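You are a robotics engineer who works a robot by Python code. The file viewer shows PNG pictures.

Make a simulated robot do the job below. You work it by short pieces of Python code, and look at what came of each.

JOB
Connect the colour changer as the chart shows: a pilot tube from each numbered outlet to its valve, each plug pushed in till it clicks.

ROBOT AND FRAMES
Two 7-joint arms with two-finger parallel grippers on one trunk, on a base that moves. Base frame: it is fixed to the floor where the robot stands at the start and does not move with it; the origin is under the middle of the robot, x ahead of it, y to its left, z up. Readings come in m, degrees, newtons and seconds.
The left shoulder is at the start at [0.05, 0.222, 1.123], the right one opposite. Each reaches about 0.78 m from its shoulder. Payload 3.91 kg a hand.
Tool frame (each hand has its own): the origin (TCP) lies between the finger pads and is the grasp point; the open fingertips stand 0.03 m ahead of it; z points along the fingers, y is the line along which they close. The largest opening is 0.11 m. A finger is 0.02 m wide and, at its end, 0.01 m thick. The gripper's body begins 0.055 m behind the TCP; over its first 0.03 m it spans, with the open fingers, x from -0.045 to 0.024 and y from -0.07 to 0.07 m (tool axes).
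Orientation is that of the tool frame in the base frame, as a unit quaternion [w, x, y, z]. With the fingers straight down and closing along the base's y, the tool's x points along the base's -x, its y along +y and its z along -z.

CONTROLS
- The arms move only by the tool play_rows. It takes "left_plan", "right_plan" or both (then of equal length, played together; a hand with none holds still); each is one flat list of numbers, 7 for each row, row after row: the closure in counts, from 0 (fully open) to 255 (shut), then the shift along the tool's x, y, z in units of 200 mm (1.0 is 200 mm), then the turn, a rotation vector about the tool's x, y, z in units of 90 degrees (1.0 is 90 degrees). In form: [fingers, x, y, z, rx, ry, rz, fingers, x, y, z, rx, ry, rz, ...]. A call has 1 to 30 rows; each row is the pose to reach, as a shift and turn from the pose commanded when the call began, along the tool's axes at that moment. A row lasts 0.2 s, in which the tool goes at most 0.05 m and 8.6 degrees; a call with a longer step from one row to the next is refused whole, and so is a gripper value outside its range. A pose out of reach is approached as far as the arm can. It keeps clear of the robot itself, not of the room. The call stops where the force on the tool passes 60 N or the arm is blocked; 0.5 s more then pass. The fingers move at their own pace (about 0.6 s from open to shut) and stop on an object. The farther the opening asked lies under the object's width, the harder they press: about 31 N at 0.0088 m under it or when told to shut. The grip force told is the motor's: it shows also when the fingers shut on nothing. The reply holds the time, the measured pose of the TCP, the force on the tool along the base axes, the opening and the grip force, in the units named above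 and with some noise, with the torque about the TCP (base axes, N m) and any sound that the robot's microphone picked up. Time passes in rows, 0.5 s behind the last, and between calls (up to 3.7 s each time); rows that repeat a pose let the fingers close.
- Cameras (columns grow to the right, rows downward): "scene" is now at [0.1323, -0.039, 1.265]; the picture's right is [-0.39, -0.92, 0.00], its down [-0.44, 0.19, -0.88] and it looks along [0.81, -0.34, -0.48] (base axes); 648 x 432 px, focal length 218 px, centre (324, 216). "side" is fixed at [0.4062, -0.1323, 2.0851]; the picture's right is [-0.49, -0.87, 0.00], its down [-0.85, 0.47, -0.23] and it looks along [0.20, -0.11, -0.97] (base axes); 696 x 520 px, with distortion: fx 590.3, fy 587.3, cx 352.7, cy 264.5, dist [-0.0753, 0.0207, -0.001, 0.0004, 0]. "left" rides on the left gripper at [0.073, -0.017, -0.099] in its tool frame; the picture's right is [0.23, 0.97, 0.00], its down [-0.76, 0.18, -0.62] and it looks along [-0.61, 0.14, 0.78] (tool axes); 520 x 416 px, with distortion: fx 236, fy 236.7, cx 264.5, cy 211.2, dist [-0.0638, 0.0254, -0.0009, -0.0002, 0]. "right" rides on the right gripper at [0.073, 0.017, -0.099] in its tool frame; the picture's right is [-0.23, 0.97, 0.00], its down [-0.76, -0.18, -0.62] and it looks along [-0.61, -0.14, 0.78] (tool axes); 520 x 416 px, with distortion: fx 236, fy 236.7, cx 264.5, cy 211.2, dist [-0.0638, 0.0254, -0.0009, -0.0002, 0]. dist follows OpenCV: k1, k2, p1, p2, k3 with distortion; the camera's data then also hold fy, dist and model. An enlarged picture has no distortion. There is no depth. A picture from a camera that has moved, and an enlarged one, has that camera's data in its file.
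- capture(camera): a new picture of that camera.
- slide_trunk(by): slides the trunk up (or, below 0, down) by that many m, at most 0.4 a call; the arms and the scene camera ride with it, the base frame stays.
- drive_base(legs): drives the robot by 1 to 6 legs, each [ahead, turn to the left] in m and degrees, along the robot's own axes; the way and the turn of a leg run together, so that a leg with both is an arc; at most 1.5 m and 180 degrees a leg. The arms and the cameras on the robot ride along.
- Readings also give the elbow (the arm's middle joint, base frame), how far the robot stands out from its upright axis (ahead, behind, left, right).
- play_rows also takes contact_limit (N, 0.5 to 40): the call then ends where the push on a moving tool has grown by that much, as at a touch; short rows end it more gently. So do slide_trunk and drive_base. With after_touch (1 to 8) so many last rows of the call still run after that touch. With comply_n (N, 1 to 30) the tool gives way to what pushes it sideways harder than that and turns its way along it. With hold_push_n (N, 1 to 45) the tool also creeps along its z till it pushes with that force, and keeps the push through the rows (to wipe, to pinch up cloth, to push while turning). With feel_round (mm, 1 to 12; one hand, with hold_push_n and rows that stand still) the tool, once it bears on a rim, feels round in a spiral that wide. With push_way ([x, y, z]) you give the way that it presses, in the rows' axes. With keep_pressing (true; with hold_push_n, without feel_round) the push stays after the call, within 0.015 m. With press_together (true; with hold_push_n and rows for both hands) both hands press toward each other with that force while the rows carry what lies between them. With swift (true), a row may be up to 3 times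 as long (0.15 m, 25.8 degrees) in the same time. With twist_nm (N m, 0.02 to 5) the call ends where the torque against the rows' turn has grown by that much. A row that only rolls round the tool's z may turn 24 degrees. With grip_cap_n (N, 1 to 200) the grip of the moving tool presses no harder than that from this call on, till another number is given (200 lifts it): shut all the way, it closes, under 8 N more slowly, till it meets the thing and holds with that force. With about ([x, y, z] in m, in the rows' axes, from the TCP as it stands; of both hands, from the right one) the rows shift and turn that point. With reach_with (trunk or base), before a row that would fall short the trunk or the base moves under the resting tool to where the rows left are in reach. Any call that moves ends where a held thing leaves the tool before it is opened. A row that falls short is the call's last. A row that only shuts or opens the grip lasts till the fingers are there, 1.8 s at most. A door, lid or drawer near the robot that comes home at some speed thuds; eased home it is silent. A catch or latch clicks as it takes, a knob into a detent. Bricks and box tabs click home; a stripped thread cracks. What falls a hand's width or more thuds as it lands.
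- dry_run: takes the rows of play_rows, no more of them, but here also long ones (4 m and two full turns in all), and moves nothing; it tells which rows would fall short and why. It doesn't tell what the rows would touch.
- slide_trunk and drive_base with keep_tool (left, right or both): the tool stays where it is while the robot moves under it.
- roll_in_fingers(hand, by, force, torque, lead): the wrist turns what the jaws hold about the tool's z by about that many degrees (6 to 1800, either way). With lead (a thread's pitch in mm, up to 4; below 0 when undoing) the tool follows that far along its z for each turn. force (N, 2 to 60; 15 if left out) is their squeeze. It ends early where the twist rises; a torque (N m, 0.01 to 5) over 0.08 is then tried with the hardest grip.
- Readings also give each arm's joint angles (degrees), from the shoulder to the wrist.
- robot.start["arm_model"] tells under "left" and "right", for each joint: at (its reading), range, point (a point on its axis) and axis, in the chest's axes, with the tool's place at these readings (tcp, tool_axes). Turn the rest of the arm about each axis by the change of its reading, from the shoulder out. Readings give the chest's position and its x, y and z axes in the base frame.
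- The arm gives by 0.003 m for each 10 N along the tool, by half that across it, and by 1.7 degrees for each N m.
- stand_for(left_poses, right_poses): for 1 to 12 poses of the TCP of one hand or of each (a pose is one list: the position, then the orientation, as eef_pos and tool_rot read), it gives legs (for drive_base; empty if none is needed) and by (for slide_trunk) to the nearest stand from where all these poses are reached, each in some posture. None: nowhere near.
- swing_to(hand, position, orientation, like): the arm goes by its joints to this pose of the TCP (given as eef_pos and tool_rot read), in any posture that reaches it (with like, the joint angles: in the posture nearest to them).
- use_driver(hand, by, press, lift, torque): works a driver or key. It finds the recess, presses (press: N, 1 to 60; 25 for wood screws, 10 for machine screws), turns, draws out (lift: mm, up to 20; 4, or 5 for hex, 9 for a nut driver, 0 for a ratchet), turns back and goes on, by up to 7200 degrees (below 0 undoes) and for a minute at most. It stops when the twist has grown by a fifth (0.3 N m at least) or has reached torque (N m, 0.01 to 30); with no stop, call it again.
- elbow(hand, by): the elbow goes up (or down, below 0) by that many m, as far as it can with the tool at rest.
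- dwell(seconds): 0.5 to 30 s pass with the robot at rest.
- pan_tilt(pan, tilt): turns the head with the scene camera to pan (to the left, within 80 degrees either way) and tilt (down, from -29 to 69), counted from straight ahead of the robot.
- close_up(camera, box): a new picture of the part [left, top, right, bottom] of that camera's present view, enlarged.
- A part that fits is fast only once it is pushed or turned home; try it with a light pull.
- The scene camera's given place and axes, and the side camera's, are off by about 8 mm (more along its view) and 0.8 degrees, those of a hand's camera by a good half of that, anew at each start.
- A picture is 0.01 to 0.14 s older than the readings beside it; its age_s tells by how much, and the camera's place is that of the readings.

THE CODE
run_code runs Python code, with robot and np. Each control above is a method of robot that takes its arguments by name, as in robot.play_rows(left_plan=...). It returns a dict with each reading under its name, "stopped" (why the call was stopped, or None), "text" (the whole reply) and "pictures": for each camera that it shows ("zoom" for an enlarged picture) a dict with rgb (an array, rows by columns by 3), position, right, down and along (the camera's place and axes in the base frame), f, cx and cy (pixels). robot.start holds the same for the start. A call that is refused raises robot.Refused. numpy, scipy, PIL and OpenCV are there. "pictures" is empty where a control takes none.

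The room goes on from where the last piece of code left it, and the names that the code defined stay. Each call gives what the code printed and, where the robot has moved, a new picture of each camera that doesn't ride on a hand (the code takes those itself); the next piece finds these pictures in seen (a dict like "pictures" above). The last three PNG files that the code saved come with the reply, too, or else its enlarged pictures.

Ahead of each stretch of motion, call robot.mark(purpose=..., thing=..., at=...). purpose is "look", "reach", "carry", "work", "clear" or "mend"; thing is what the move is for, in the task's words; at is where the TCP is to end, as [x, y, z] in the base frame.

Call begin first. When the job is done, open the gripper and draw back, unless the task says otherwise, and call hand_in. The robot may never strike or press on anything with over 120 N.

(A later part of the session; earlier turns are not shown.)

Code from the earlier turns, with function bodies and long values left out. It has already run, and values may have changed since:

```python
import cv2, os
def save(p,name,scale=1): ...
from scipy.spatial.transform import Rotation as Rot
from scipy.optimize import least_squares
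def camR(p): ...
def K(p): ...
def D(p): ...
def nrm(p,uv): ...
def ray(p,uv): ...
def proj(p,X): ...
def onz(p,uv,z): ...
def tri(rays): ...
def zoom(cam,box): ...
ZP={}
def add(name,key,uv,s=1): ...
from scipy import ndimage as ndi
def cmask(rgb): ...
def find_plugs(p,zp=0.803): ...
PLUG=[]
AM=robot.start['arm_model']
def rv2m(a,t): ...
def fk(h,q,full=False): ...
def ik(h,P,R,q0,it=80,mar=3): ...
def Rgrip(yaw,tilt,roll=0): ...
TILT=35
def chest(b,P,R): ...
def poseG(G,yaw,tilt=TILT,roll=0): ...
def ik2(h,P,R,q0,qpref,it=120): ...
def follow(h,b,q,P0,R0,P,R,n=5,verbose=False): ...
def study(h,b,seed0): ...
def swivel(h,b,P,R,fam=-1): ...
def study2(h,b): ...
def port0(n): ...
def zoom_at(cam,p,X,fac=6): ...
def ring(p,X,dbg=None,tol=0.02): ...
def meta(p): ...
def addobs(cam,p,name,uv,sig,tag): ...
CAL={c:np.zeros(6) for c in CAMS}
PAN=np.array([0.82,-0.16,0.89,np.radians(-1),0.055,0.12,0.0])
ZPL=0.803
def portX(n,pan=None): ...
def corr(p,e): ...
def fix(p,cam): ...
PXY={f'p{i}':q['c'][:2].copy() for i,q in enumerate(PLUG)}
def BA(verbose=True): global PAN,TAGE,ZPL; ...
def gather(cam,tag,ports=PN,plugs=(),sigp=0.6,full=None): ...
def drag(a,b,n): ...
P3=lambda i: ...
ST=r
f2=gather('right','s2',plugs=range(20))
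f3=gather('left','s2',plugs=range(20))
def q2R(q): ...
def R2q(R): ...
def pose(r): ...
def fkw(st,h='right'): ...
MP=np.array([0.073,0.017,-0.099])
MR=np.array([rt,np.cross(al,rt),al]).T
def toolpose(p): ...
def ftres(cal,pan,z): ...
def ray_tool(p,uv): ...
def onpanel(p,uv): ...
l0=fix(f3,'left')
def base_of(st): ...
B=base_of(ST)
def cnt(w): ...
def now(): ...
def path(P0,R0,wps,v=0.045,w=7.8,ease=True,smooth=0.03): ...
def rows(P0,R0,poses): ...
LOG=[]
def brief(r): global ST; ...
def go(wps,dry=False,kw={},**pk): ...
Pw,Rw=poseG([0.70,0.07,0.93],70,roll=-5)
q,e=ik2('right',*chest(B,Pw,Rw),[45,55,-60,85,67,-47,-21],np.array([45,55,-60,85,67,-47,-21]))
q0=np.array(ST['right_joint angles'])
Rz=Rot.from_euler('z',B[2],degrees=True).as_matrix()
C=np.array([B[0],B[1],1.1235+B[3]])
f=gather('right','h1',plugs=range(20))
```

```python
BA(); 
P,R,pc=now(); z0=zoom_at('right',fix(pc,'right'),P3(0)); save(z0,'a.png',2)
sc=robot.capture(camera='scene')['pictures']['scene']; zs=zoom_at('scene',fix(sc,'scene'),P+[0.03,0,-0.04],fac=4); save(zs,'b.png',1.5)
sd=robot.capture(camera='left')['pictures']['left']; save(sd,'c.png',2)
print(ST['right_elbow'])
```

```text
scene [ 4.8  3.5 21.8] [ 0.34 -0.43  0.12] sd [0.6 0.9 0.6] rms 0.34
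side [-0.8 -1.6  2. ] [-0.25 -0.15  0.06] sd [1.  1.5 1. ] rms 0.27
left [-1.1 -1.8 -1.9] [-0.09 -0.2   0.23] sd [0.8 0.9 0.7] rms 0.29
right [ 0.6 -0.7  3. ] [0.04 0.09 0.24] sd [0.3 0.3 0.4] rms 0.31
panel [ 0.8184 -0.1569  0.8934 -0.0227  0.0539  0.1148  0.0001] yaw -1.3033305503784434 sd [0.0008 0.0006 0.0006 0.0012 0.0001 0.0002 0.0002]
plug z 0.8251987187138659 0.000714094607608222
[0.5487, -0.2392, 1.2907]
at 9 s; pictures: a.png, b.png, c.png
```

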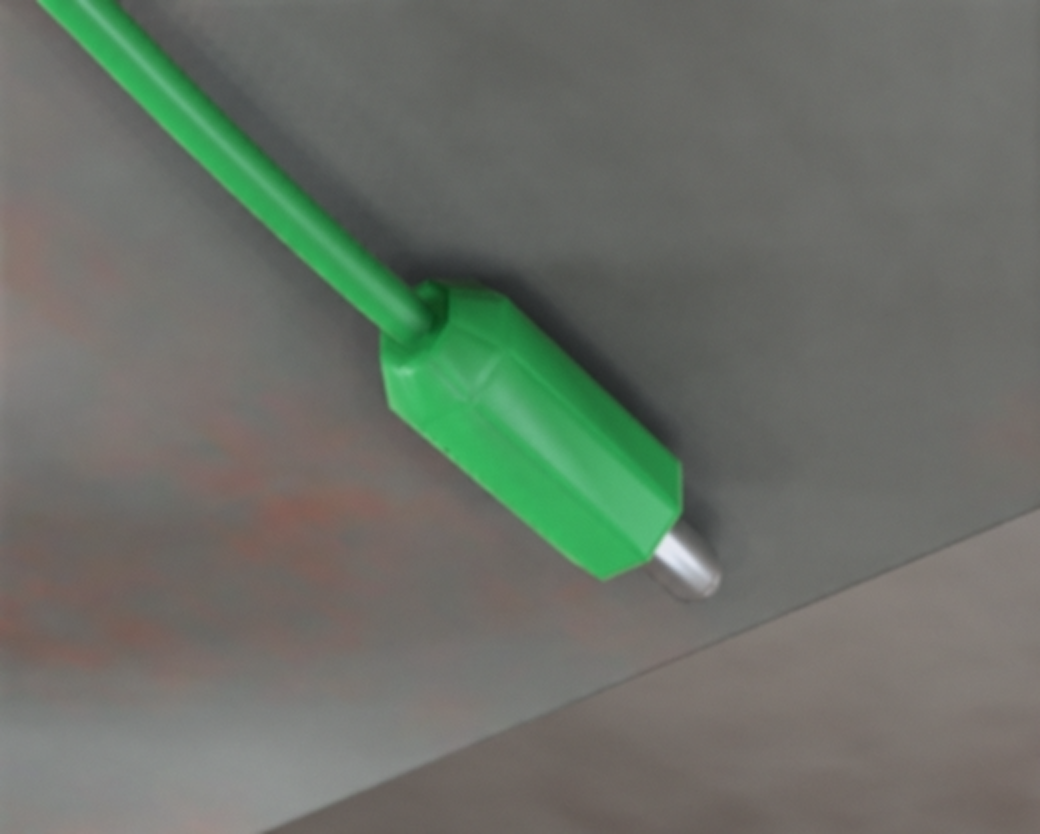

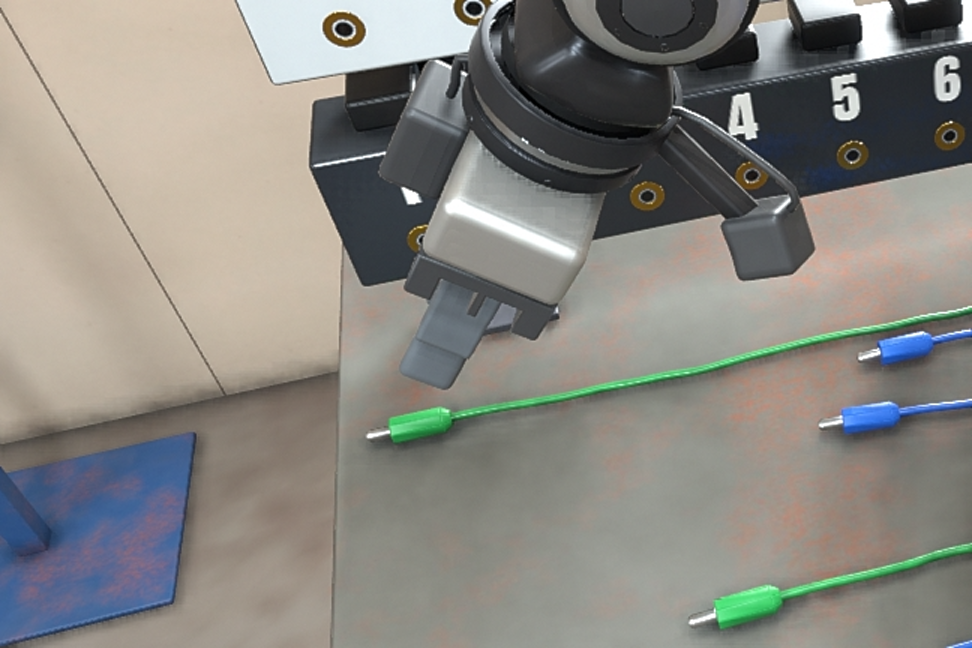

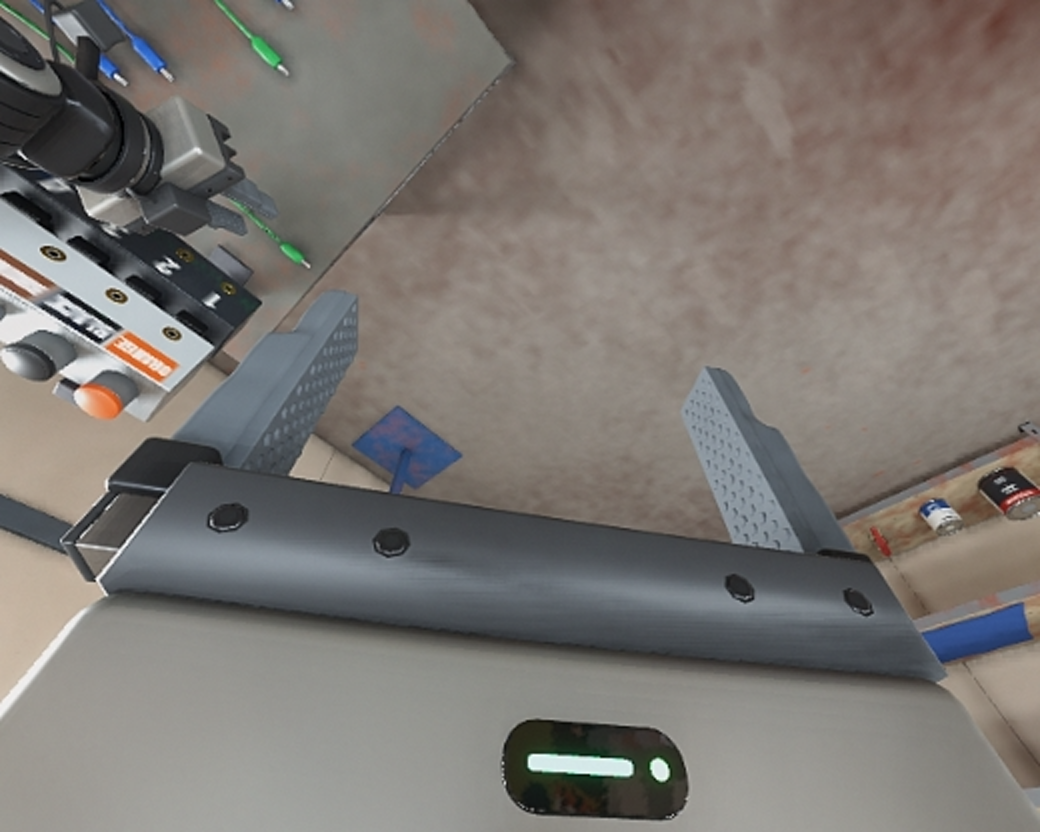

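```python
def chroma(rgb,col):
    im=rgb.astype(np.float32);R,G,Bc=im[...,0],im[...,1],im[...,2]
    return G-np.maximum(R,Bc) if col=='g' else Bc-R
def edges(p,col,win=9):
    s=cv2.GaussianBlur(chroma(p['rgb'],col),(0,0),0.7);s=s-np.clip(np.percentile(s,30),-10,25)
    mx=ndi.maximum_filter(s,win);q=np.where(mx>28,s/np.maximum(mx,1),0)
    g,b=cmask(p['rgb']);ok=cv2.dilate((g if col=='g' else b).astype(np.uint8),np.ones((5,5),np.uint8))>0
    q=np.where(ok,np.maximum(q,np.clip(s/110,0,1)),0).astype(np.float32)
    q=cv2.resize(q,None,fx=3,fy=3,interpolation=cv2.INTER_LINEAR)
    cs,_=cv2.findContours((q>0.5).astype(np.uint8),cv2.RETR_LIST,cv2.CHAIN_APPROX_NONE)
    cs=[c[::3,0] for c in cs if len(c)>120]
    if not cs: return np.zeros((0,2))
    E=(np.concatenate(cs)+0.5)/3-0.5;H,W=s.shape
    return E[(E[:,0]>2)&(E[:,1]>2)&(E[:,0]<W-3)&(E[:,1]<H-3)]
SH=np.array([0.007,0.025,0.005,0.004])  # apothem, straight length, taper length, tail apothem
def plugpts(F,ax,ph,sh=None,up=np.array([0,0,1.])):
    sh=SH if sh is None else sh
    u=up-ax*(up@ax);u=u/np.linalg.norm(u);v=np.cross(ax,u);t=ph+np.pi/8+np.arange(8)*np.pi/4
    o=(np.outer(np.cos(t),u)+np.outer(np.sin(t),v))/np.cos(np.pi/8)
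    return np.r_[F+o*sh[0],F-ax*sh[1]+o*sh[0],F-ax*(sh[1]+sh[2])+o*sh[3]]
def hull_sd(uv,E):
    h=uv[cv2.convexHull(uv.astype(np.float32),returnPoints=False)[:,0]];d=np.roll(h,-1,0)-h;n=np.c_[d[:,1],-d[:,0]];n/=np.linalg.norm(n,axis=1)[:,None]+1e-12
    if ((h.mean(0)-h)*n).sum()>0: n=-n
    return (E@n.T-(h*n).sum(1)).max(1)
def axv(yaw,pit=0): return np.array([np.cos(yaw)*np.cos(pit),np.sin(yaw)*np.cos(pit),np.sin(pit)])
def ppm(p,X): return p['f']/((X-p['position'])@p['along'])
def near(p,E,F,ax,ph,tol):
    k=ppm(p,F);d=hull_sd(proj(p,plugpts(F,ax,ph)),E)/k
    t=proj(p,[F-ax*(SH[1]+SH[2]-0.001),F-ax*0.06]);w=t[1]-t[0];s=np.clip((E-t[0])@w/(w@w),0,1)
    dt=np.linalg.norm(E-t[0]-s[:,None]*w,axis=1)/k
    return E[(np.abs(d)<tol)&(dt>0.0035)]
def overlay(p,F,ax,ph,E=None,s=2,pin=True):
    im=cv2.resize(p['rgb'],None,fx=s,fy=s,interpolation=cv2.INTER_CUBIC);T=lambda u:np.round((u+0.5)*s-0.5).astype(np.int32)
    uv=proj(p,plugpts(F,ax,ph));cv2.polylines(im,[cv2.convexHull(T(uv))],True,(255,0,0),1)
    if pin: cv2.polylines(im,[cv2.convexHull(T(proj(p,plugpts(F+ax*PINL,ax,ph,[PINR*.96,PINL,0,PINR*.96]))))],True,(255,255,0),1)
    if E is not None:
        for e in T(E): cv2.circle(im,tuple(int(x) for x in e),1,(255,0,255),-1)
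    return im
PINL=0.012;PINR=0.0025
V0=[fix(z0,'right')]
for cam in ('left','scene','side'):
    full=robot.capture(camera=cam)['pictures'][cam];V0.append(fix(zoom_at(cam,fix(full,cam),P3(0)),cam))
V0=V0[:3]
x=np.r_[P3(0)+[0,0.015,0],np.radians(87.7),0,0,SH]
for tol in (0.003,0.0015,0.001):
    Es=[near(p,edges(p,'g'),x[:3],axv(x[3],x[4]),x[5],tol) for p in V0]
    def f(x): return np.concatenate([hull_sd(proj(p,plugpts(x[:3],axv(x[3],x[4]),x[5],x[6:])),E) for p,E in zip(V0,Es)])
    s=least_squares(f,x,loss='soft_l1',f_scale=0.7,x_scale=[1e-3]*3+[.05]*3+[1e-3]*4);x=s.x;SH=x[6:].copy()
print(x,np.degrees(x[3:6]),np.sqrt(np.mean(s.fun**2)))
for p,E,n in zip(V0,Es,'abc'): save(overlay(p,x[:3],axv(x[3],x[4]),x[5],E),n+'.png')
X0=x.copy()
```

```text
[ 0.77    0.1247  0.8251  1.5795  0.0427 -0.0202  0.0062  0.0232  0.0041  0.0036] [90.4964  2.4475 -1.1568] 0.6012352028718668
at 9 s; pictures: a.png, b.png, c.png
```

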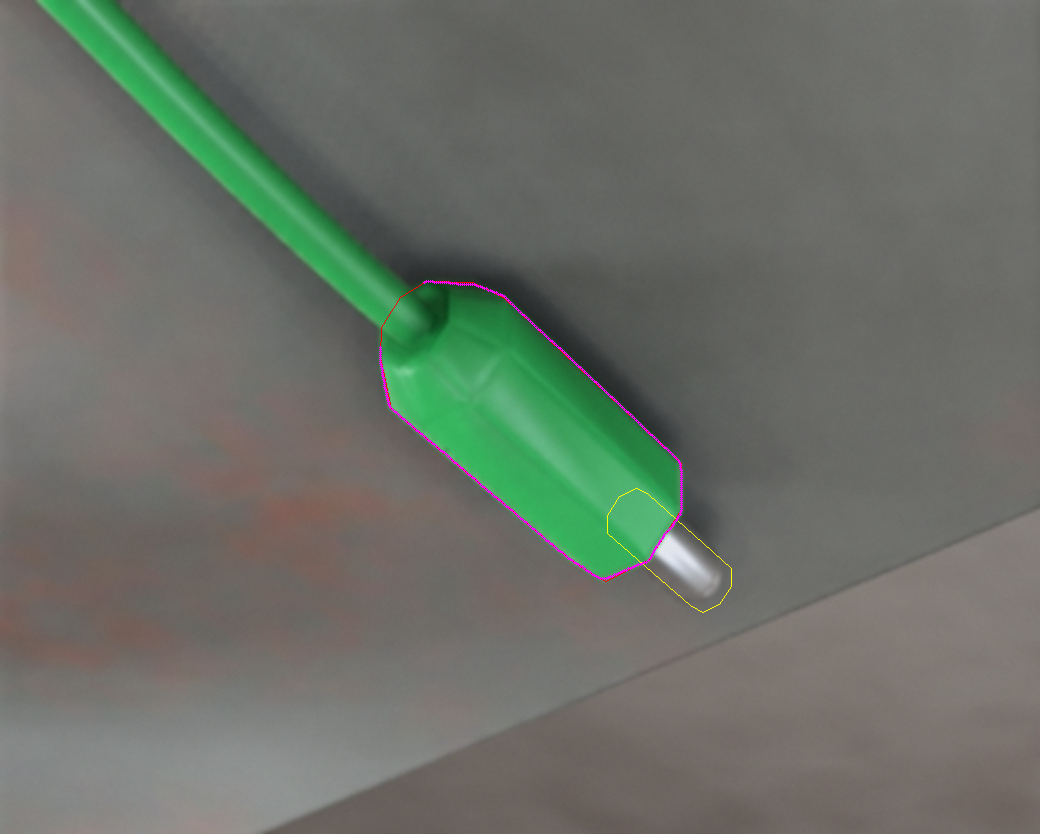

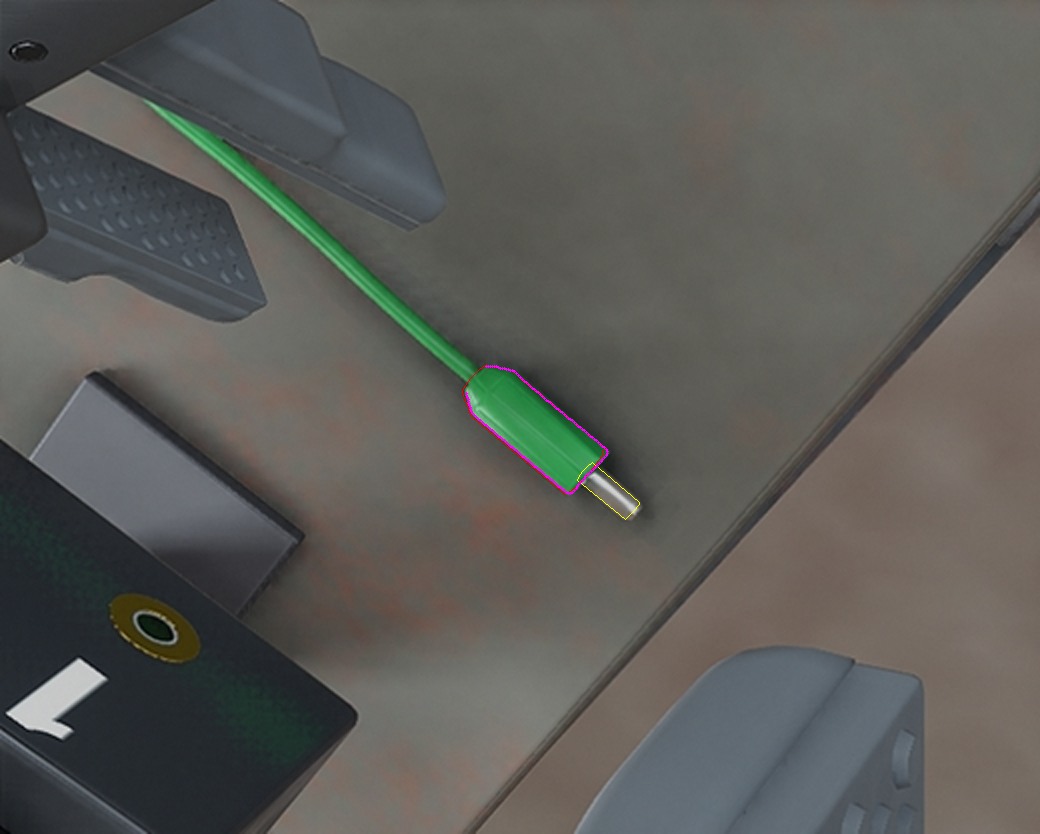

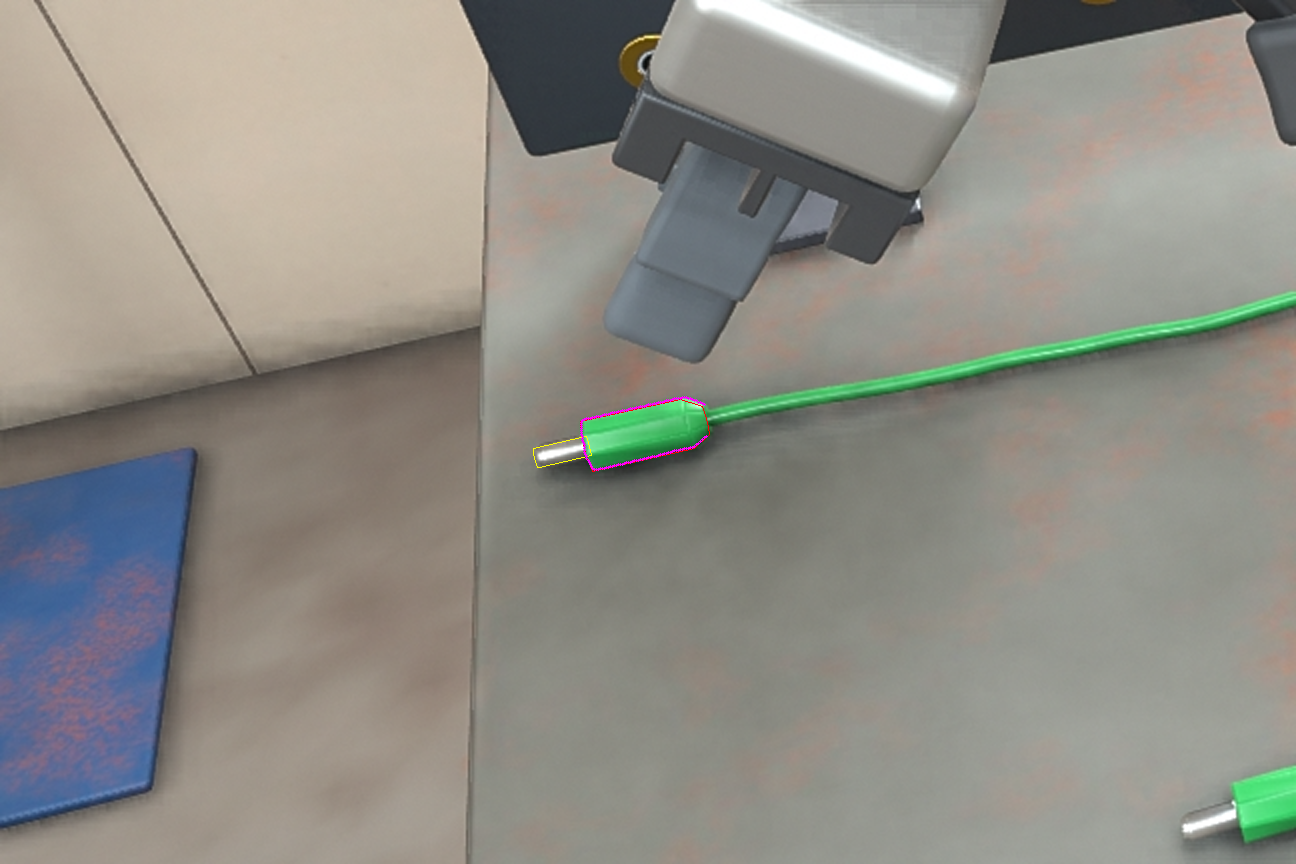

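```python
def f(x): 
    F=x[:3];r=[hull_sd(proj(p,plugpts(F,axv(x[3]),0,x[4:8]))+sft,E) for p,E,sft in zip(V0,Es,[np.zeros(2),x[8:10],x[10:12]])]
    return np.concatenate(r+[x[8:12]*1.5])
s=least_squares(f,np.r_[X0[:4],SH,0,0,0,0],loss='soft_l1',f_scale=0.7,x_scale=[1e-3]*3+[.05]+[1e-3]*4+[1]*4);print(s.x,np.degrees(s.x[3]),np.sqrt(np.mean(s.fun**2)))
SH=s.x[4:8].copy();F0=s.x[:3].copy();Y0=np.degrees(s.x[3])
GT=np.array([0.0054,0,0.0268]);GB=0.0175
def grasp_pose(F,yaw,roll=0,dyaw=0,up=0,back=0,side=0,tilt=TILT):
    ax=axv(np.radians(yaw));G=F-ax*(GB+back)+[0,0,up]+side*np.array([-ax[1],ax[0],0])
    return poseG(G,yaw+dyaw,tilt,roll)
def fit_table(col,F,yaw,cam='right',full=None,free=False,fac=6):
    full=robot.capture(camera=cam)['pictures'][cam] if full is None else full
    p=fix(zoom_at(cam,fix(full,cam),F-0.012*axv(np.radians(yaw)),fac),cam);E0=edges(p,col)
    x=np.r_[F[:2],np.radians(yaw),0,0,0]
    for tol in (0.006,0.003,0.0015,0.0008):
        g=lambda x:(np.r_[x[:2],ZPL+x[3]],axv(x[2],x[4]),x[5])
        E=near(p,E0,*g(x),tol);w=np.array([1/0.001,1/0.05,1/0.2])*5 if free else np.array([1e6,1e5,1e3])
        x=least_squares(lambda x:np.r_[hull_sd(proj(p,plugpts(*g(x))),E),x[3:]*w],x,loss='soft_l1',f_scale=max(0.7,tol*ppm(p,F)/6),x_scale=[1e-3,1e-3,.05,1e-3,.05,.05]).x
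    rms=np.sqrt(np.mean(hull_sd(proj(p,plugpts(*g(x))),E)**2))
    print('  fit',cam,'F',g(x)[0],'yaw %.1f pitch %.1f roll %.1f n %d rms %.2f'%(np.degrees(x[2]),np.degrees(x[4]),np.degrees(x[5]),len(E),rms))
    return g(x)[0],np.degrees(x[2]),overlay(p,*g(x),E)
Pp,Rp=grasp_pose(F0,Y0,roll=-5,dyaw=-3,up=0.03,side=0.004,back=0.006)
r=go([(Pp,Rp,0.023)],v=0.025,w=5)
F,yaw,im=fit_table('g',F0,Y0);save(im,'a.png');F_,yaw_,im=fit_table('g',F0,Y0,free=True)
f=gather('right','h2',ports=['O1','O2','O3']);save(f,'b.png',2)
sd=robot.capture(camera='side')['pictures']['side'];save(zoom_at('side',fix(sd,'side'),F0+[0.02,-0.05,0.08],fac=4),'c.png',1.4)
```

```text
[ 0.7701  0.1246  0.8249  1.5468  0.0062  0.0235  0.0044  0.0036  2.0054  1.1608  0.1621 -0.5904] 88.62480694750606 0.39714453807794164
t 11.1 stop None F [1.0, 0.2, 0.1] gap 0.0235 grip 0.1 q [-67 136  24  86 164 -14 -69] chest z 1.1937 ['right hand out of reach, approached as far as the arm can: row 5 (row 5: joint 1, 5 at its end (1 is at the shoulder); short by 0.018 m and 3.0 degrees)', "right joints allow a turn about the tool's z of: [240.0, -100.0]"]
   rows 7 err mm [-23.7 -11.4  27.3] deg [ 0.24 -0.19 -5.54]
  fit right F [0.7699 0.1233 0.8252] yaw 88.4 pitch -0.0 roll 0.1 n 422 rms 0.87
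  fit right F [0.7706 0.1249 0.8239] yaw 88.7 pitch 0.1 roll 0.4 n 423 rms 0.40
right ['O1', 'O2']
at 11 s; pictures: scene, side, a.png, b.png, c.png
```

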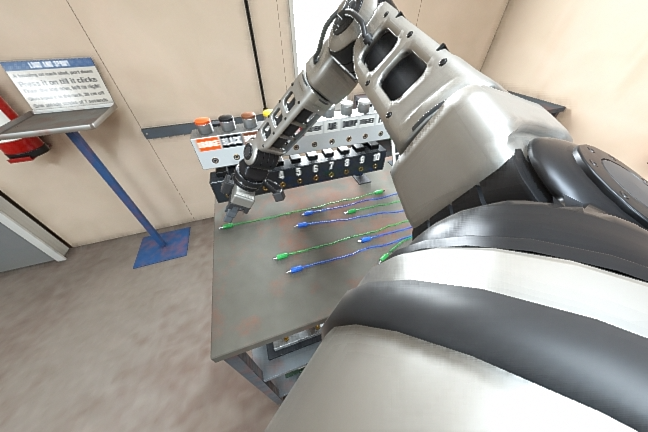

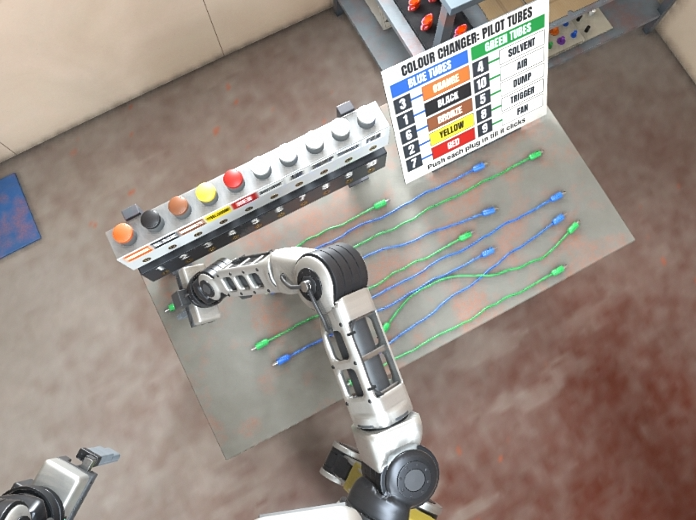

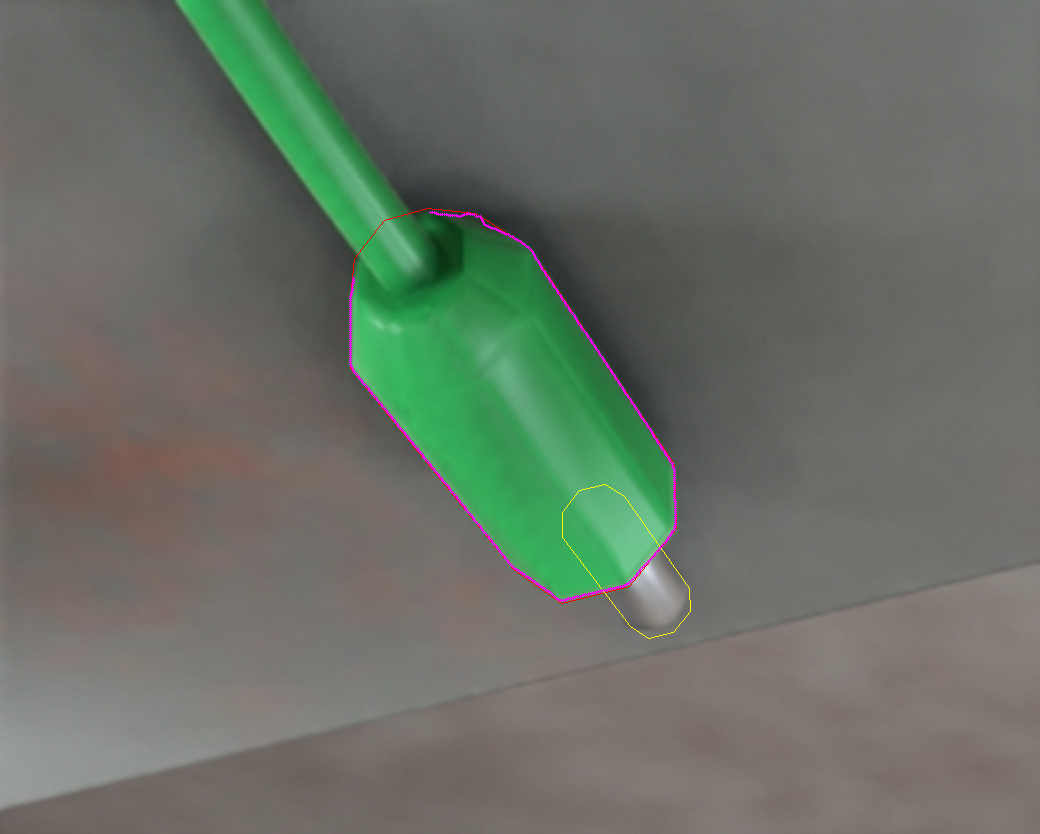

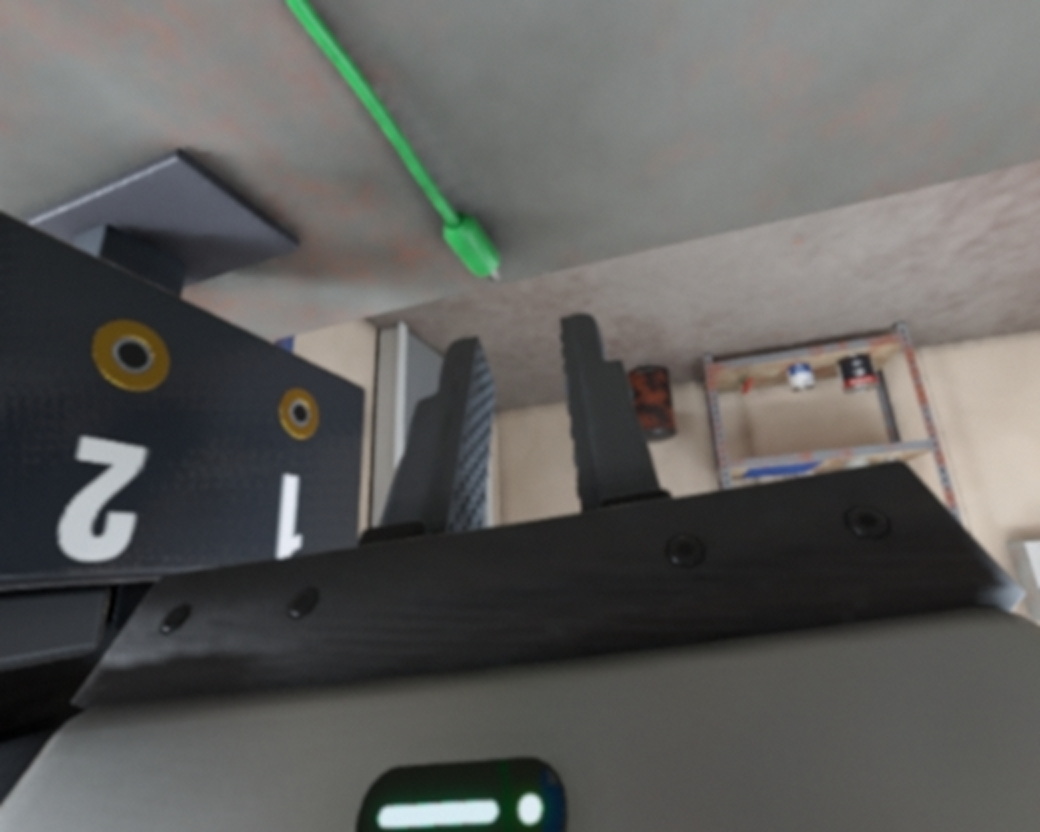

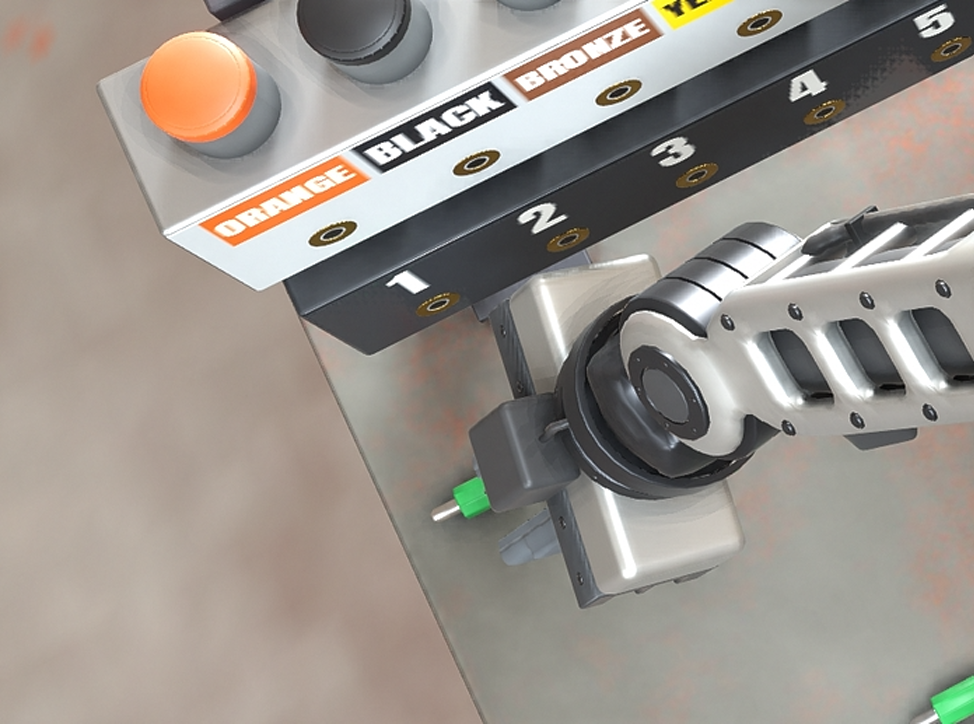

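```python
print(ST['right_elbow'])
P,R,_=now();B=base_of(ST)
for m,q,ez in swivel('right',B,P,R): print(round(m),np.round(q).astype(int),round(ez,3))
robot.mark(purpose='mend',thing='right elbow (joint limit)',at=[float(x) for x in P])
r=brief(robot.elbow(hand='right',by=-0.2)); print(r['right_elbow'],now()[0]-P)
```

```text
[0.5734, -0.1865, 1.2598]
7 [ 105   52 -140   86  127  -20  -40] 1.229
27 [  93   58 -120   86  107  -28  -30] 1.193
47 [  79   60 -100   86   97  -36  -27] 1.16
58 [ 65  60 -80  86  89 -43 -26] 1.128
58 [ 51  58 -60  86  81 -51 -27] 1.093
55 [ 39  52 -40  86  73 -60 -30] 1.053
43 [ 30  41 -20  86  62 -72 -35] 1.006
30 [ 27  25   0  86  47 -85 -45] 0.963
18 [ 30   7  20  86  26 -97 -61] 0.949
13 [  39   -9   40   86    4 -102  -79] 0.974
4 [  51  -19   60   86  -16 -100  -95] 1.022
4 [  93  -19  120   86  -59  -74 -127] 1.199
7 [ 105   -9  140   86  -73  -60 -134] 1.256
t 11.6 stop None F [-0.4, -0.5, -0.1] gap 0.0235 grip 0.1 q [-67 136  24  86 164 -14 -69] chest z 1.1937 ['right hand out of reach, approached as far as the arm can: row 1']
[0.5719, -0.1869, 1.2604] [-0.0001  0.0002  0.0001]
at 12 s; pictures: scene, side
```

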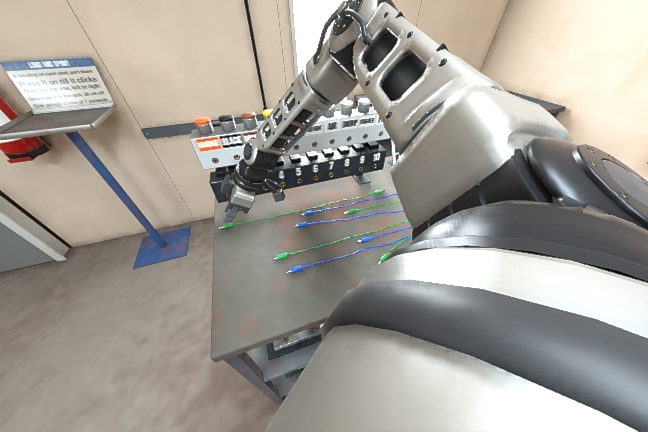

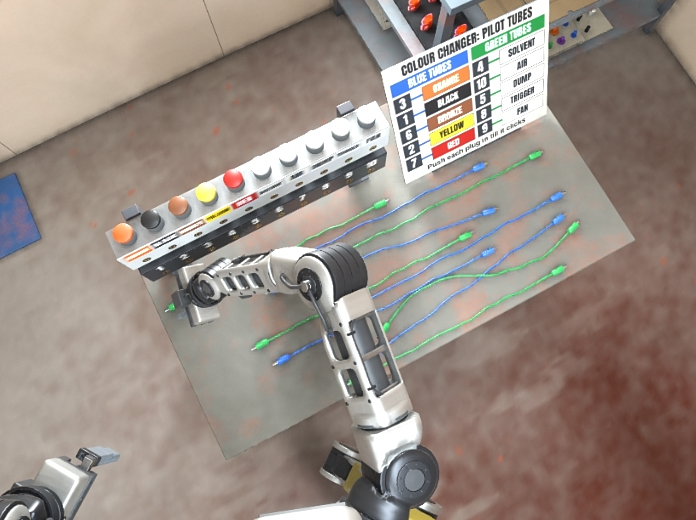

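```python
HB=[(x,y,z) for x in(-.026,.024) for y in(-.06,.06) for z in(-.054,-.115)]+[(-.05,y,z) for y in(-.025,.025) for z in(-.07,-.125)]+[(x,y,.03) for x in(-.01,.01) for y in(-.025,.025)]+[(.1,.02,-.11),(.07,.02,-.09)]
HB=np.array(HB)
def world(q,B):
    Rz=Rot.from_euler('z',B[2],degrees=True).as_matrix();C=np.array([B[0],B[1],1.1235+B[3]])
    p,r,pts,_=fk('right',q,True);return C+Rz@p,Rz@r,C+pts@Rz.T
def show(qa,qb,n=9):
    for s in np.linspace(0,1,n):
        p,r,pts=world(np.array(qa)+(np.array(qb)-qa)*s,B);H=p+HB@r.T
        print(p.round(3),r[:,2].round(2),'elbow',pts[3].round(2),'xmax %.3f zmin %.3f'%(max(H[:,0].max(),pts[5][0]+.055),H[:,2].min()))
q0=np.array(ST['right_joint angles'])
show(q0,[51,58,-60,86,81,-51,-27])
for G,yw in (([0.60,0.0,1.0],70),([0.58,-0.1,1.0],60),([0.55,0.0,1.05],60)):
    Pa,Ra=poseG(G,yw,roll=0);qa,e=follow('right',B,q0,P,R,Pa,Ra);print('via',G,qa.round(),e)
    Pb,Rb=poseG([0.66,0.05,0.96],75,roll=-5);qb,e=ik2('right',*chest(B,Pb,Rb),[40,70,-50,100,75,-50,-10],np.array([40,70,-50,100,75,-50,-10]));print(qb.round())
    show(qa,qb,7)
```

```text
[0.739 0.078 0.908] [ 0.17  0.56 -0.81] elbow [ 0.57 -0.19  1.26] xmax 0.791 zmin 0.876
[ 0.793 -0.018  0.96 ] [ 0.31  0.49 -0.81] elbow [ 0.55 -0.25  1.29] xmax 0.836 zmin 0.925
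[ 0.81  -0.105  0.984] [ 0.39  0.44 -0.81] elbow [ 0.52 -0.3   1.29] xmax 0.848 zmin 0.949
[ 0.803 -0.165  0.977] [ 0.41  0.42 -0.81] elbow [ 0.49 -0.35  1.26] xmax 0.840 zmin 0.942
[ 0.787 -0.184  0.946] [ 0.39  0.44 -0.81] elbow [ 0.47 -0.37  1.22] xmax 0.827 zmin 0.913
[ 0.771 -0.16   0.91 ] [ 0.33  0.48 -0.81] elbow [ 0.47 -0.37  1.17] xmax 0.815 zmin 0.878
[ 0.758 -0.099  0.883] [ 0.25  0.53 -0.81] elbow [ 0.48 -0.35  1.13] xmax 0.808 zmin 0.853
[ 0.749 -0.016  0.88 ] [ 0.19  0.55 -0.81] elbow [ 0.51 -0.32  1.1 ] xmax 0.802 zmin 0.849
[0.741 0.073 0.902] [ 0.18  0.54 -0.82] elbow [ 0.54 -0.26  1.09] xmax 0.793 zmin 0.870
via [0.6, 0.0, 1.0] [  7. 102. -16. 132.  90. -41.   6.] 7.168476706193303e-06
[ 45.  74. -50. 117.  75. -56.  -3.]
[ 0.596 -0.01   1.025] [ 0.2   0.54 -0.82] elbow [ 0.46 -0.38  1.25] xmax 0.649 zmin 0.995
[ 0.612 -0.013  1.02 ] [ 0.22  0.55 -0.81] elbow [ 0.46 -0.38  1.23] xmax 0.663 zmin 0.989
[ 0.625 -0.011  1.013] [ 0.23  0.55 -0.8 ] elbow [ 0.47 -0.38  1.2 ] xmax 0.675 zmin 0.982
[ 0.635 -0.004  1.005] [ 0.23  0.55 -0.8 ] elbow [ 0.47 -0.37  1.18] xmax 0.685 zmin 0.974
[0.643 0.007 0.997] [ 0.23  0.55 -0.8 ] elbow [ 0.48 -0.36  1.16] xmax 0.694 zmin 0.966
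[0.65  0.022 0.99 ] [ 0.22  0.55 -0.81] elbow [ 0.5  -0.35  1.15] xmax 0.700 zmin 0.958
[0.655 0.04  0.985] [ 0.22  0.54 -0.82] elbow [ 0.51 -0.33  1.14] xmax 0.705 zmin 0.953
via [0.58, -0.1, 1.0] [ 56. 119. -70. 139.  96. -36.  -5.] 5.346798580213674e-06
[ 45.  74. -50. 117.  75. -56.  -3.]
[ 0.575 -0.109  1.025] [ 0.29  0.5  -0.82] elbow [ 0.35 -0.42  1.27] xmax 0.622 zmin 0.995
[ 0.592 -0.09   1.018] [ 0.27  0.49 -0.83] elbow [ 0.39 -0.41  1.25] xmax 0.641 zmin 0.987
[ 0.609 -0.068  1.011] [ 0.25  0.49 -0.83] elbow [ 0.42 -0.4   1.24] xmax 0.658 zmin 0.979
[ 0.624 -0.043  1.005] [ 0.24  0.5  -0.83] elbow [ 0.45 -0.39  1.21] xmax 0.673 zmin 0.973
[ 0.637 -0.016  0.998] [ 0.23  0.51 -0.83] elbow [ 0.47 -0.37  1.19] xmax 0.686 zmin 0.966
[0.647 0.012 0.992] [ 0.23  0.52 -0.82] elbow [ 0.49 -0.35  1.16] xmax 0.697 zmin 0.959
[0.655 0.04  0.985] [ 0.22  0.54 -0.82] elbow [ 0.51 -0.33  1.14] xmax 0.705 zmin 0.953
via [0.55, 0.0, 1.05] [-44.  87.  56. 142.  85. -68.  26.] 0.015129886954729208
[ 45.  74. -50. 117.  75. -56.  -3.]
[ 0.556 -0.007  1.077] [ 0.25  0.49 -0.83] elbow [ 0.46 -0.38  1.19] xmax 0.606 zmin 1.046
[ 0.58  -0.01   1.067] [ 0.26  0.51 -0.82] elbow [ 0.46 -0.38  1.17] xmax 0.629 zmin 1.036
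[ 0.6   -0.007  1.053] [ 0.25  0.53 -0.81] elbow [ 0.46 -0.38  1.16] xmax 0.650 zmin 1.022
[ 0.617 -0.     1.037] [ 0.24  0.55 -0.8 ] elbow [ 0.47 -0.37  1.15] xmax 0.667 zmin 1.006
[0.63  0.012 1.019] [ 0.23  0.56 -0.8 ] elbow [ 0.48 -0.36  1.14] xmax 0.682 zmin 0.989
[0.643 0.026 1.001] [ 0.22  0.56 -0.8 ] elbow [ 0.49 -0.35  1.13] xmax 0.694 zmin 0.971
[0.655 0.04  0.985] [ 0.22  0.54 -0.82] elbow [ 0.51 -0.33  1.14] xmax 0.705 zmin 0.953
at 12 s; pictures: none, as the robot has not moved
```

```python
RG=np.array(AM['right']['range'],float)
def sim(q,poses,B,W=np.ones(7),kc=0.0,sub=4):
    q=np.array(q,float);em=0;Pp_,Rp_,_=world(q,B);mid=RG.mean(1);hw=(RG[:,1]-RG[:,0])/2;mm=999
    for P,R,*_ in poses:
        rv=Rot.from_matrix(R@Rp_.T).as_rotvec()
        for s in np.arange(1,sub+1)/sub:
            Pc,Rc=chest(B,Pp_+(P-Pp_)*s,Rot.from_rotvec(rv*s).as_matrix()@Rp_)
            for it in range(3):
                p,r,pts,axs=fk('right',q,True)
                e=np.r_[Pc-p,0.25*Rot.from_matrix(Rc@r.T).as_rotvec()];J=np.r_[np.cross(axs,p-pts).T,0.25*axs.T];w=W.copy()
                for _ in range(3):
                    Jp=(w[:,None]*J.T)@np.linalg.inv((J*w)@J.T+1e-5*np.eye(6));dq=np.degrees(Jp@e)
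                    if it==0 and kc: dq+=(np.eye(7)-Jp@J)@(-kc*w*((q-mid)/hw))
                    bad=((q+dq<RG[:,0])|(q+dq>RG[:,1]))&(w>0)
                    if not bad.any(): break
                    w[bad]=0
                q=np.clip(q+np.clip(dq,-10,10),RG[:,0],RG[:,1])
            em=max(em,np.linalg.norm(e));mm=min(mm,(q-RG[:,0]).min(),(RG[:,1]-q).min())
        Pp_,Rp_=P,R
    return q,em,mm
qs=np.array([2.2,146.7,20.2,75.5,146.3,-115.1,9.1]);Ps,Rs,_=world(qs,B)
ps=path(Ps,Rs,[(Pw,Rw,0)],v=0.035,w=6)
print(LOG[0]['right_joint angles'])
for kc in (0,0.1,0.3,1): print(kc,sim(qs,ps,B,kc=kc))
q1=np.array(LOG[0]['right_joint angles']);ps=path(Pw,Rw,[(Pp,Rp,0)],v=0.025,w=5)
print(LOG[1]['right_joint angles'])
for kc in (0,0.1,0.3,1): print(kc,sim(q1,ps[:4],B,kc=kc),sim(q1,ps,B,kc=kc))
```

```text
[-52.4, 127.9, 21.4, 106.7, 90.0, -15.4, 11.6]
0 (array([-50.6273, 131.9696,  16.4271, 106.8155,  91.4302, -10.46  ,  12.9934]), np.float64(6.215461843127924e-07), np.float64(0.5279865151677541))
0.1 (array([-51.1011, 130.9448,  17.6121, 106.8154,  90.5473, -11.5642,  13.0922]), np.float64(5.105586432820207e-07), np.float64(0.5203603023711594))
0.3 (array([-51.8942, 129.4184,  19.4647, 106.8151,  89.3732, -13.2231,  13.0856]), np.float64(3.5992106206475747e-07), np.float64(0.5051031058181934))
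1 (array([-53.4593, 126.9139,  22.7747, 106.8147,  87.6788, -15.9884,  12.8018]), np.float64(1.9319322000428507e-07), np.float64(0.4516531169969369))
[-67.1, 136.2, 23.7, 86.5, 164.0, -14.1, -68.9]
0 (array([-65.8546, 136.6516,  22.4207,  88.0241, 163.5269, -13.0834, -66.8333]), np.float64(0.0002578968514974878), np.float64(0.14538815218033108)) (array([-65.8546, 140.1284,  20.7131,  85.1916, 163.5269, -15.1722, -69.0729]), np.float64(0.042159055767038274), np.float64(0.14538815218033108))
0.1 (array([-65.8731, 136.619 ,  22.471 ,  88.0241, 163.3404, -13.0938, -66.6794]), np.float64(0.0002540276077181354), np.float64(0.1268645117444862)) (array([-65.8731, 139.825 ,  20.8827,  85.271 , 163.3404, -15.2026, -69.1465]), np.float64(0.04217410114088859), np.float64(0.1268645117444862))
0.3 (array([-65.9091, 136.556 ,  22.5685,  88.0242, 162.9804, -13.1141, -66.3824]), np.float64(0.0002466240650283865), np.float64(0.09089432134321385)) (array([-65.9091, 140.372 ,  20.6985,  85.1434, 162.9804, -15.0678, -68.5587]), np.float64(0.0421602576066757), np.float64(0.09089432134321385))
1 (array([-65.9984, 136.3997,  22.8107,  88.0251, 162.0889, -13.166 , -65.647 ]), np.float64(0.00022502318611536648), np.float64(0.001606972467243395)) (array([-65.9984, 137.8682,  21.9686,  85.7956, 162.0889, -15.4062, -69.7863]), np.float64(0.04281351046136368), np.float64(0.001606972467243395))
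at 12 s; pictures: none, as the robot has not moved
```

```python
NAX=axv(PAN[3])
def port_pose(n,d): return poseG(portX(n)-NAX*(GB+d),np.degrees(PAN[3]))
free={1:(P3(1),-92),3:([0.73,-0.50,ZPL],-91),7:([0.655,-0.38,ZPL],-100),13:([0.56,-0.38,ZPL],-100),5:([0.69,-0.60,ZPL],-91),11:([0.585,-0.60,ZPL],-95),17:([0.53,-0.62,ZPL],-88),9:([0.6,-0.52,ZPL],-90),15:([0.5,-0.73,ZPL],-78),19:([0.44,-0.64,ZPL],-93)}
SEQ=[(0,'O4'),(2,'O3'),(6,'O1'),(12,'O2'),(3,'V1'),(7,'V2'),(4,'O5'),(13,'V4'),(10,'O6'),(11,'V3'),(14,'O9'),(16,'O7'),(17,'V5'),(1,'V6'),(8,'O8'),(5,'V8'),(18,'O10'),(19,'V7'),(9,'V9'),(15,'V10')]
def simseq(q,B,seq=SEQ,verbose=True):
    worst=999
    for i,n in seq:
        c,yw=(np.array(free[i][0]),free[i][1]) if i in free else (P3(i),PLUG[i]['yaw'])
        P,R,_=world(q,B);Pg,Rg=poseG(c,yw);Pa,Ra=port_pose(n,0.03)
        mid=poseG([min(0.70,c[0]),(P[1]+c[1])/2,max(0.93,P[2]-0.03)],(yw)/2)
        q,e1,m1=sim(q,path(P,R,[(*mid,0),(Pg+[0,0,.04],Rg,0),(Pg,Rg,0)]),B,kc=0.25,sub=1);qg=q.copy()
        q,e2,m2=sim(q,path(Pg,Rg,[(Pg+[0,0,.04],Rg,0),(Pa,Ra,0),(*port_pose(n,0),0),(Pa,Ra,0)]),B,kc=0.25,sub=1)
        if verbose: print(i,n,'pick',qg.round().astype(int),'m %.0f e %.3f'%(m1,e1),' port',q.round().astype(int),'m %.0f e %.3f'%(m2,e2),'ez %.2f %.2f'%(world(qg,B)[2][3][2],world(q,B)[2][3][2]))
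    return q
P,R,_=now()
for q3 in (-80,-40):
    q=[x[1] for x in swivel('right',B,P,R) if x[1][2]==q3][0];print('start',q.round());simseq(q,B)
```

```text
start [ 65.  60. -80.  87.  89. -43. -26.]
0 O4 pick [ 61  46 -75  59 105 -50 -55] m 35 e 0.000  port [ 61  73 -78 104  42 -66  79] m 40 e 0.000 ez 1.09 1.15
2 O3 pick [ 53  80 -84  75 134 -46 -83] m 27 e 0.007  port [ 64  64 -79 101  41 -71  82] m 32 e 0.003 ez 1.15 1.13
6 O1 pick [ 54  85 -88  91 125 -35 -68] m 25 e 0.001  port [ 66  44 -77  87  38 -79  82] m 36 e 0.010 ez 1.17 1.11
12 O2 pick [ 46  90 -88 121  88 -22 -34] m 0 e 0.010  port [ 60  54 -72  95  38 -77  80] m 19 e 0.000 ez 1.18 1.10
3 V1 pick [ 42  83 -78  54  69 -64 111] m 27 e 0.000  port [ 72  45 -65  92  43 -93  74] m 19 e 0.000 ez 1.15 1.13
7 V2 pick [ 48  89 -84  88  65 -80 144] m 1 e 0.000  port [ 73  56 -69 100  48 -90  75] m 16 e 0.000 ez 1.18 1.15
4 O5 pick [  68   89 -111   65  153  -59 -113] m 11 e 0.012  port [ 61  82 -82 106  44 -59  76] m 15 e 0.020 ez 1.18 1.17
13 V4 pick [  54  100 -100  110   60  -77  157] m 1 e 0.000  port [ 72  76 -70 109  54 -80  69] m 16 e 0.000 ez 1.21 1.17
10 O6 pick [  93  115 -129   98  127  -50  -97] m 3 e 0.006  port [ 76  90 -99 106  47 -51  72] m 22 e 0.023 ez 1.17 1.19
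11 V3 pick [  84  109 -128   73   65  -55  113] m 14 e 0.000  port [ 86  67 -86 105  55 -81  76] m 23 e 0.000 ez 1.19 1.19
14 O9 pick [  93  119 -129  102  120  -64 -115] m 0 e 0.035  port [ 56 105 -89  94  70 -27  44] m 22 e 0.002 ez 1.18 1.23
16 O7 pick [  70  121 -124  117  130  -36 -108] m 3 e 0.040  port [-43 137 -30 104 164  15   1] m 0 e 0.007 ez 1.23 1.34
17 V5 pick [-56 111 -60  81 163   2  67] m 0 e 0.000  port [-26 146 -27 107 162  -1   6] m 1 e 0.048 ez 1.24 1.40
1 V6 pick [-62 110   8  73  86 -58 131] m 1 e 0.048  port [-15 136 -25 111  77 -22  82] m 4 e 0.041 ez 1.23 1.39
8 O8 pick [-59 121   4 111  29   9  46] m 4 e 0.000  port [  2 109 -47 100  54 -21  76] m 12 e 0.000 ez 1.26 1.27
5 V8 pick [ 12  85 -60  42  83 -52  96] m 27 e 0.000  port [ 12 123 -46 105  88 -26  48] m 23 e 0.000 ez 1.16 1.34
18 O10 pick [  46  112 -114  132  136   -8 -101] m 1 e 0.087  port [ -2 112 -59  86 163  -4 -31] m 1 e 0.000 ez 1.25 1.29
19 V7 pick [-31 106 -85  87 164   9  62] m 0 e 0.000  port [-21 146 -39 108 138  -1  25] m 1 e 0.008 ez 1.25 1.41
9 V9 pick [ 12 105 -77  88  69 -45 135] m 1 e 0.019  port [ 18 123 -56  99 104 -23  28] m 17 e 0.014 ez 1.25 1.34
15 V10 pick [  86  117 -146   53   91  -23   68] m 1 e 0.029  port [ 53 116 -74  91  97 -39  15] m 6 e 0.000 ez 1.19 1.27
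start [ 39.  52. -40.  86.  73. -60. -30.]
0 O4 pick [ 46  40 -43  59  83 -63 -54] m 35 e 0.000  port [ 25  64 -33 104  35 -76  66] m 39 e 0.000 ez 1.04 1.08
2 O3 pick [ 18  76 -38  75 119 -53 -76] m 27 e 0.035  port [ 36  56 -41 101  31 -81  68] m 34 e 0.001 ez 1.12 1.06
6 O1 pick [ 15  83 -45  91 118 -39 -64] m 25 e 0.005  port [ 46  36 -46  87  22 -87  67] m 28 e 0.001 ez 1.15 1.03
12 O2 pick [  0  89 -42 121  88 -23 -34] m 0 e 0.020  port [ 37  42 -35  95  22 -88  63] m 19 e 0.000 ez 1.18 1.02
3 V1 pick [ -3  67   4  54  35 -80  98] m 16 e 0.002  port [  56   36  -40   92   27 -102   61] m 9 e 0.000 ez 1.08 1.07
7 V2 pick [ 49  89 -85  88  65 -80 144] m 0 e 0.000  port [ 74  56 -70 100  48 -89  75] m 17 e 0.000 ez 1.18 1.15
4 O5 pick [  69   89 -112   65  153  -59 -113] m 11 e 0.012  port [ 62  82 -83 106  44 -59  77] m 15 e 0.020 ez 1.18 1.17
13 V4 pick [  55  100 -101  110   60  -77  157] m 1 e 0.000  port [ 73  77 -71 109  54 -80  70] m 16 e 0.000 ez 1.21 1.17
10 O6 pick [  94  115 -129   98  126  -50  -97] m 3 e 0.005  port [  77   90 -100  106   47  -51   72] m 22 e 0.023 ez 1.17 1.19
11 V3 pick [  84  109 -129   73   64  -55  113] m 14 e 0.000  port [ 86  67 -86 105  55 -81  76] m 23 e 0.000 ez 1.19 1.19
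14 O9 pick [  93  119 -129  102  119  -64 -115] m 0 e 0.035  port [ 57 105 -90  94  70 -27  43] m 22 e 0.001 ez 1.17 1.23
16 O7 pick [  71  121 -124  117  129  -37 -107] m 3 e 0.039  port [-43 138 -31 104 163  15   2] m 1 e 0.012 ez 1.23 1.34
17 V5 pick [-56 111 -60  81 164   2  67] m 0 e 0.000  port [-26 146 -27 107 162  -1   6] m 1 e 0.048 ez 1.24 1.40
1 V6 pick [-62 109   8  73  85 -58 131] m 1 e 0.048  port [-15 136 -25 111  77 -22  82] m 4 e 0.039 ez 1.22 1.39
8 O8 pick [-59 121   4 111  29   9  46] m 4 e 0.000  port [  2 108 -47 100  54 -22  76] m 12 e 0.000 ez 1.26 1.27
5 V8 pick [ 12  85 -60  42  83 -52  96] m 27 e 0.000  port [ 12 123 -47 105  88 -26  48] m 24 e 0.000 ez 1.16 1.34
18 O10 pick [  46  112 -114  132  135   -8 -101] m 1 e 0.087  port [ -2 112 -59  86 163  -4 -31] m 1 e 0.000 ez 1.25 1.29
19 V7 pick [-31 106 -85  87 164   9  62] m 0 e 0.000  port [-21 146 -39 108 138  -1  25] m 1 e 0.008 ez 1.25 1.41
9 V9 pick [ 11 105 -76  88  69 -45 136] m 1 e 0.018  port [ 18 123 -56  99 104 -23  28] m 16 e 0.014 ez 1.25 1.34
15 V10 pick [  86  117 -146   53   91  -23   68] m 1 e 0.029  port [ 53 116 -74  91  97 -39  15] m 6 e 0.000 ez 1.19 1.27
at 12 s; pictures: none, as the robot has not moved
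```

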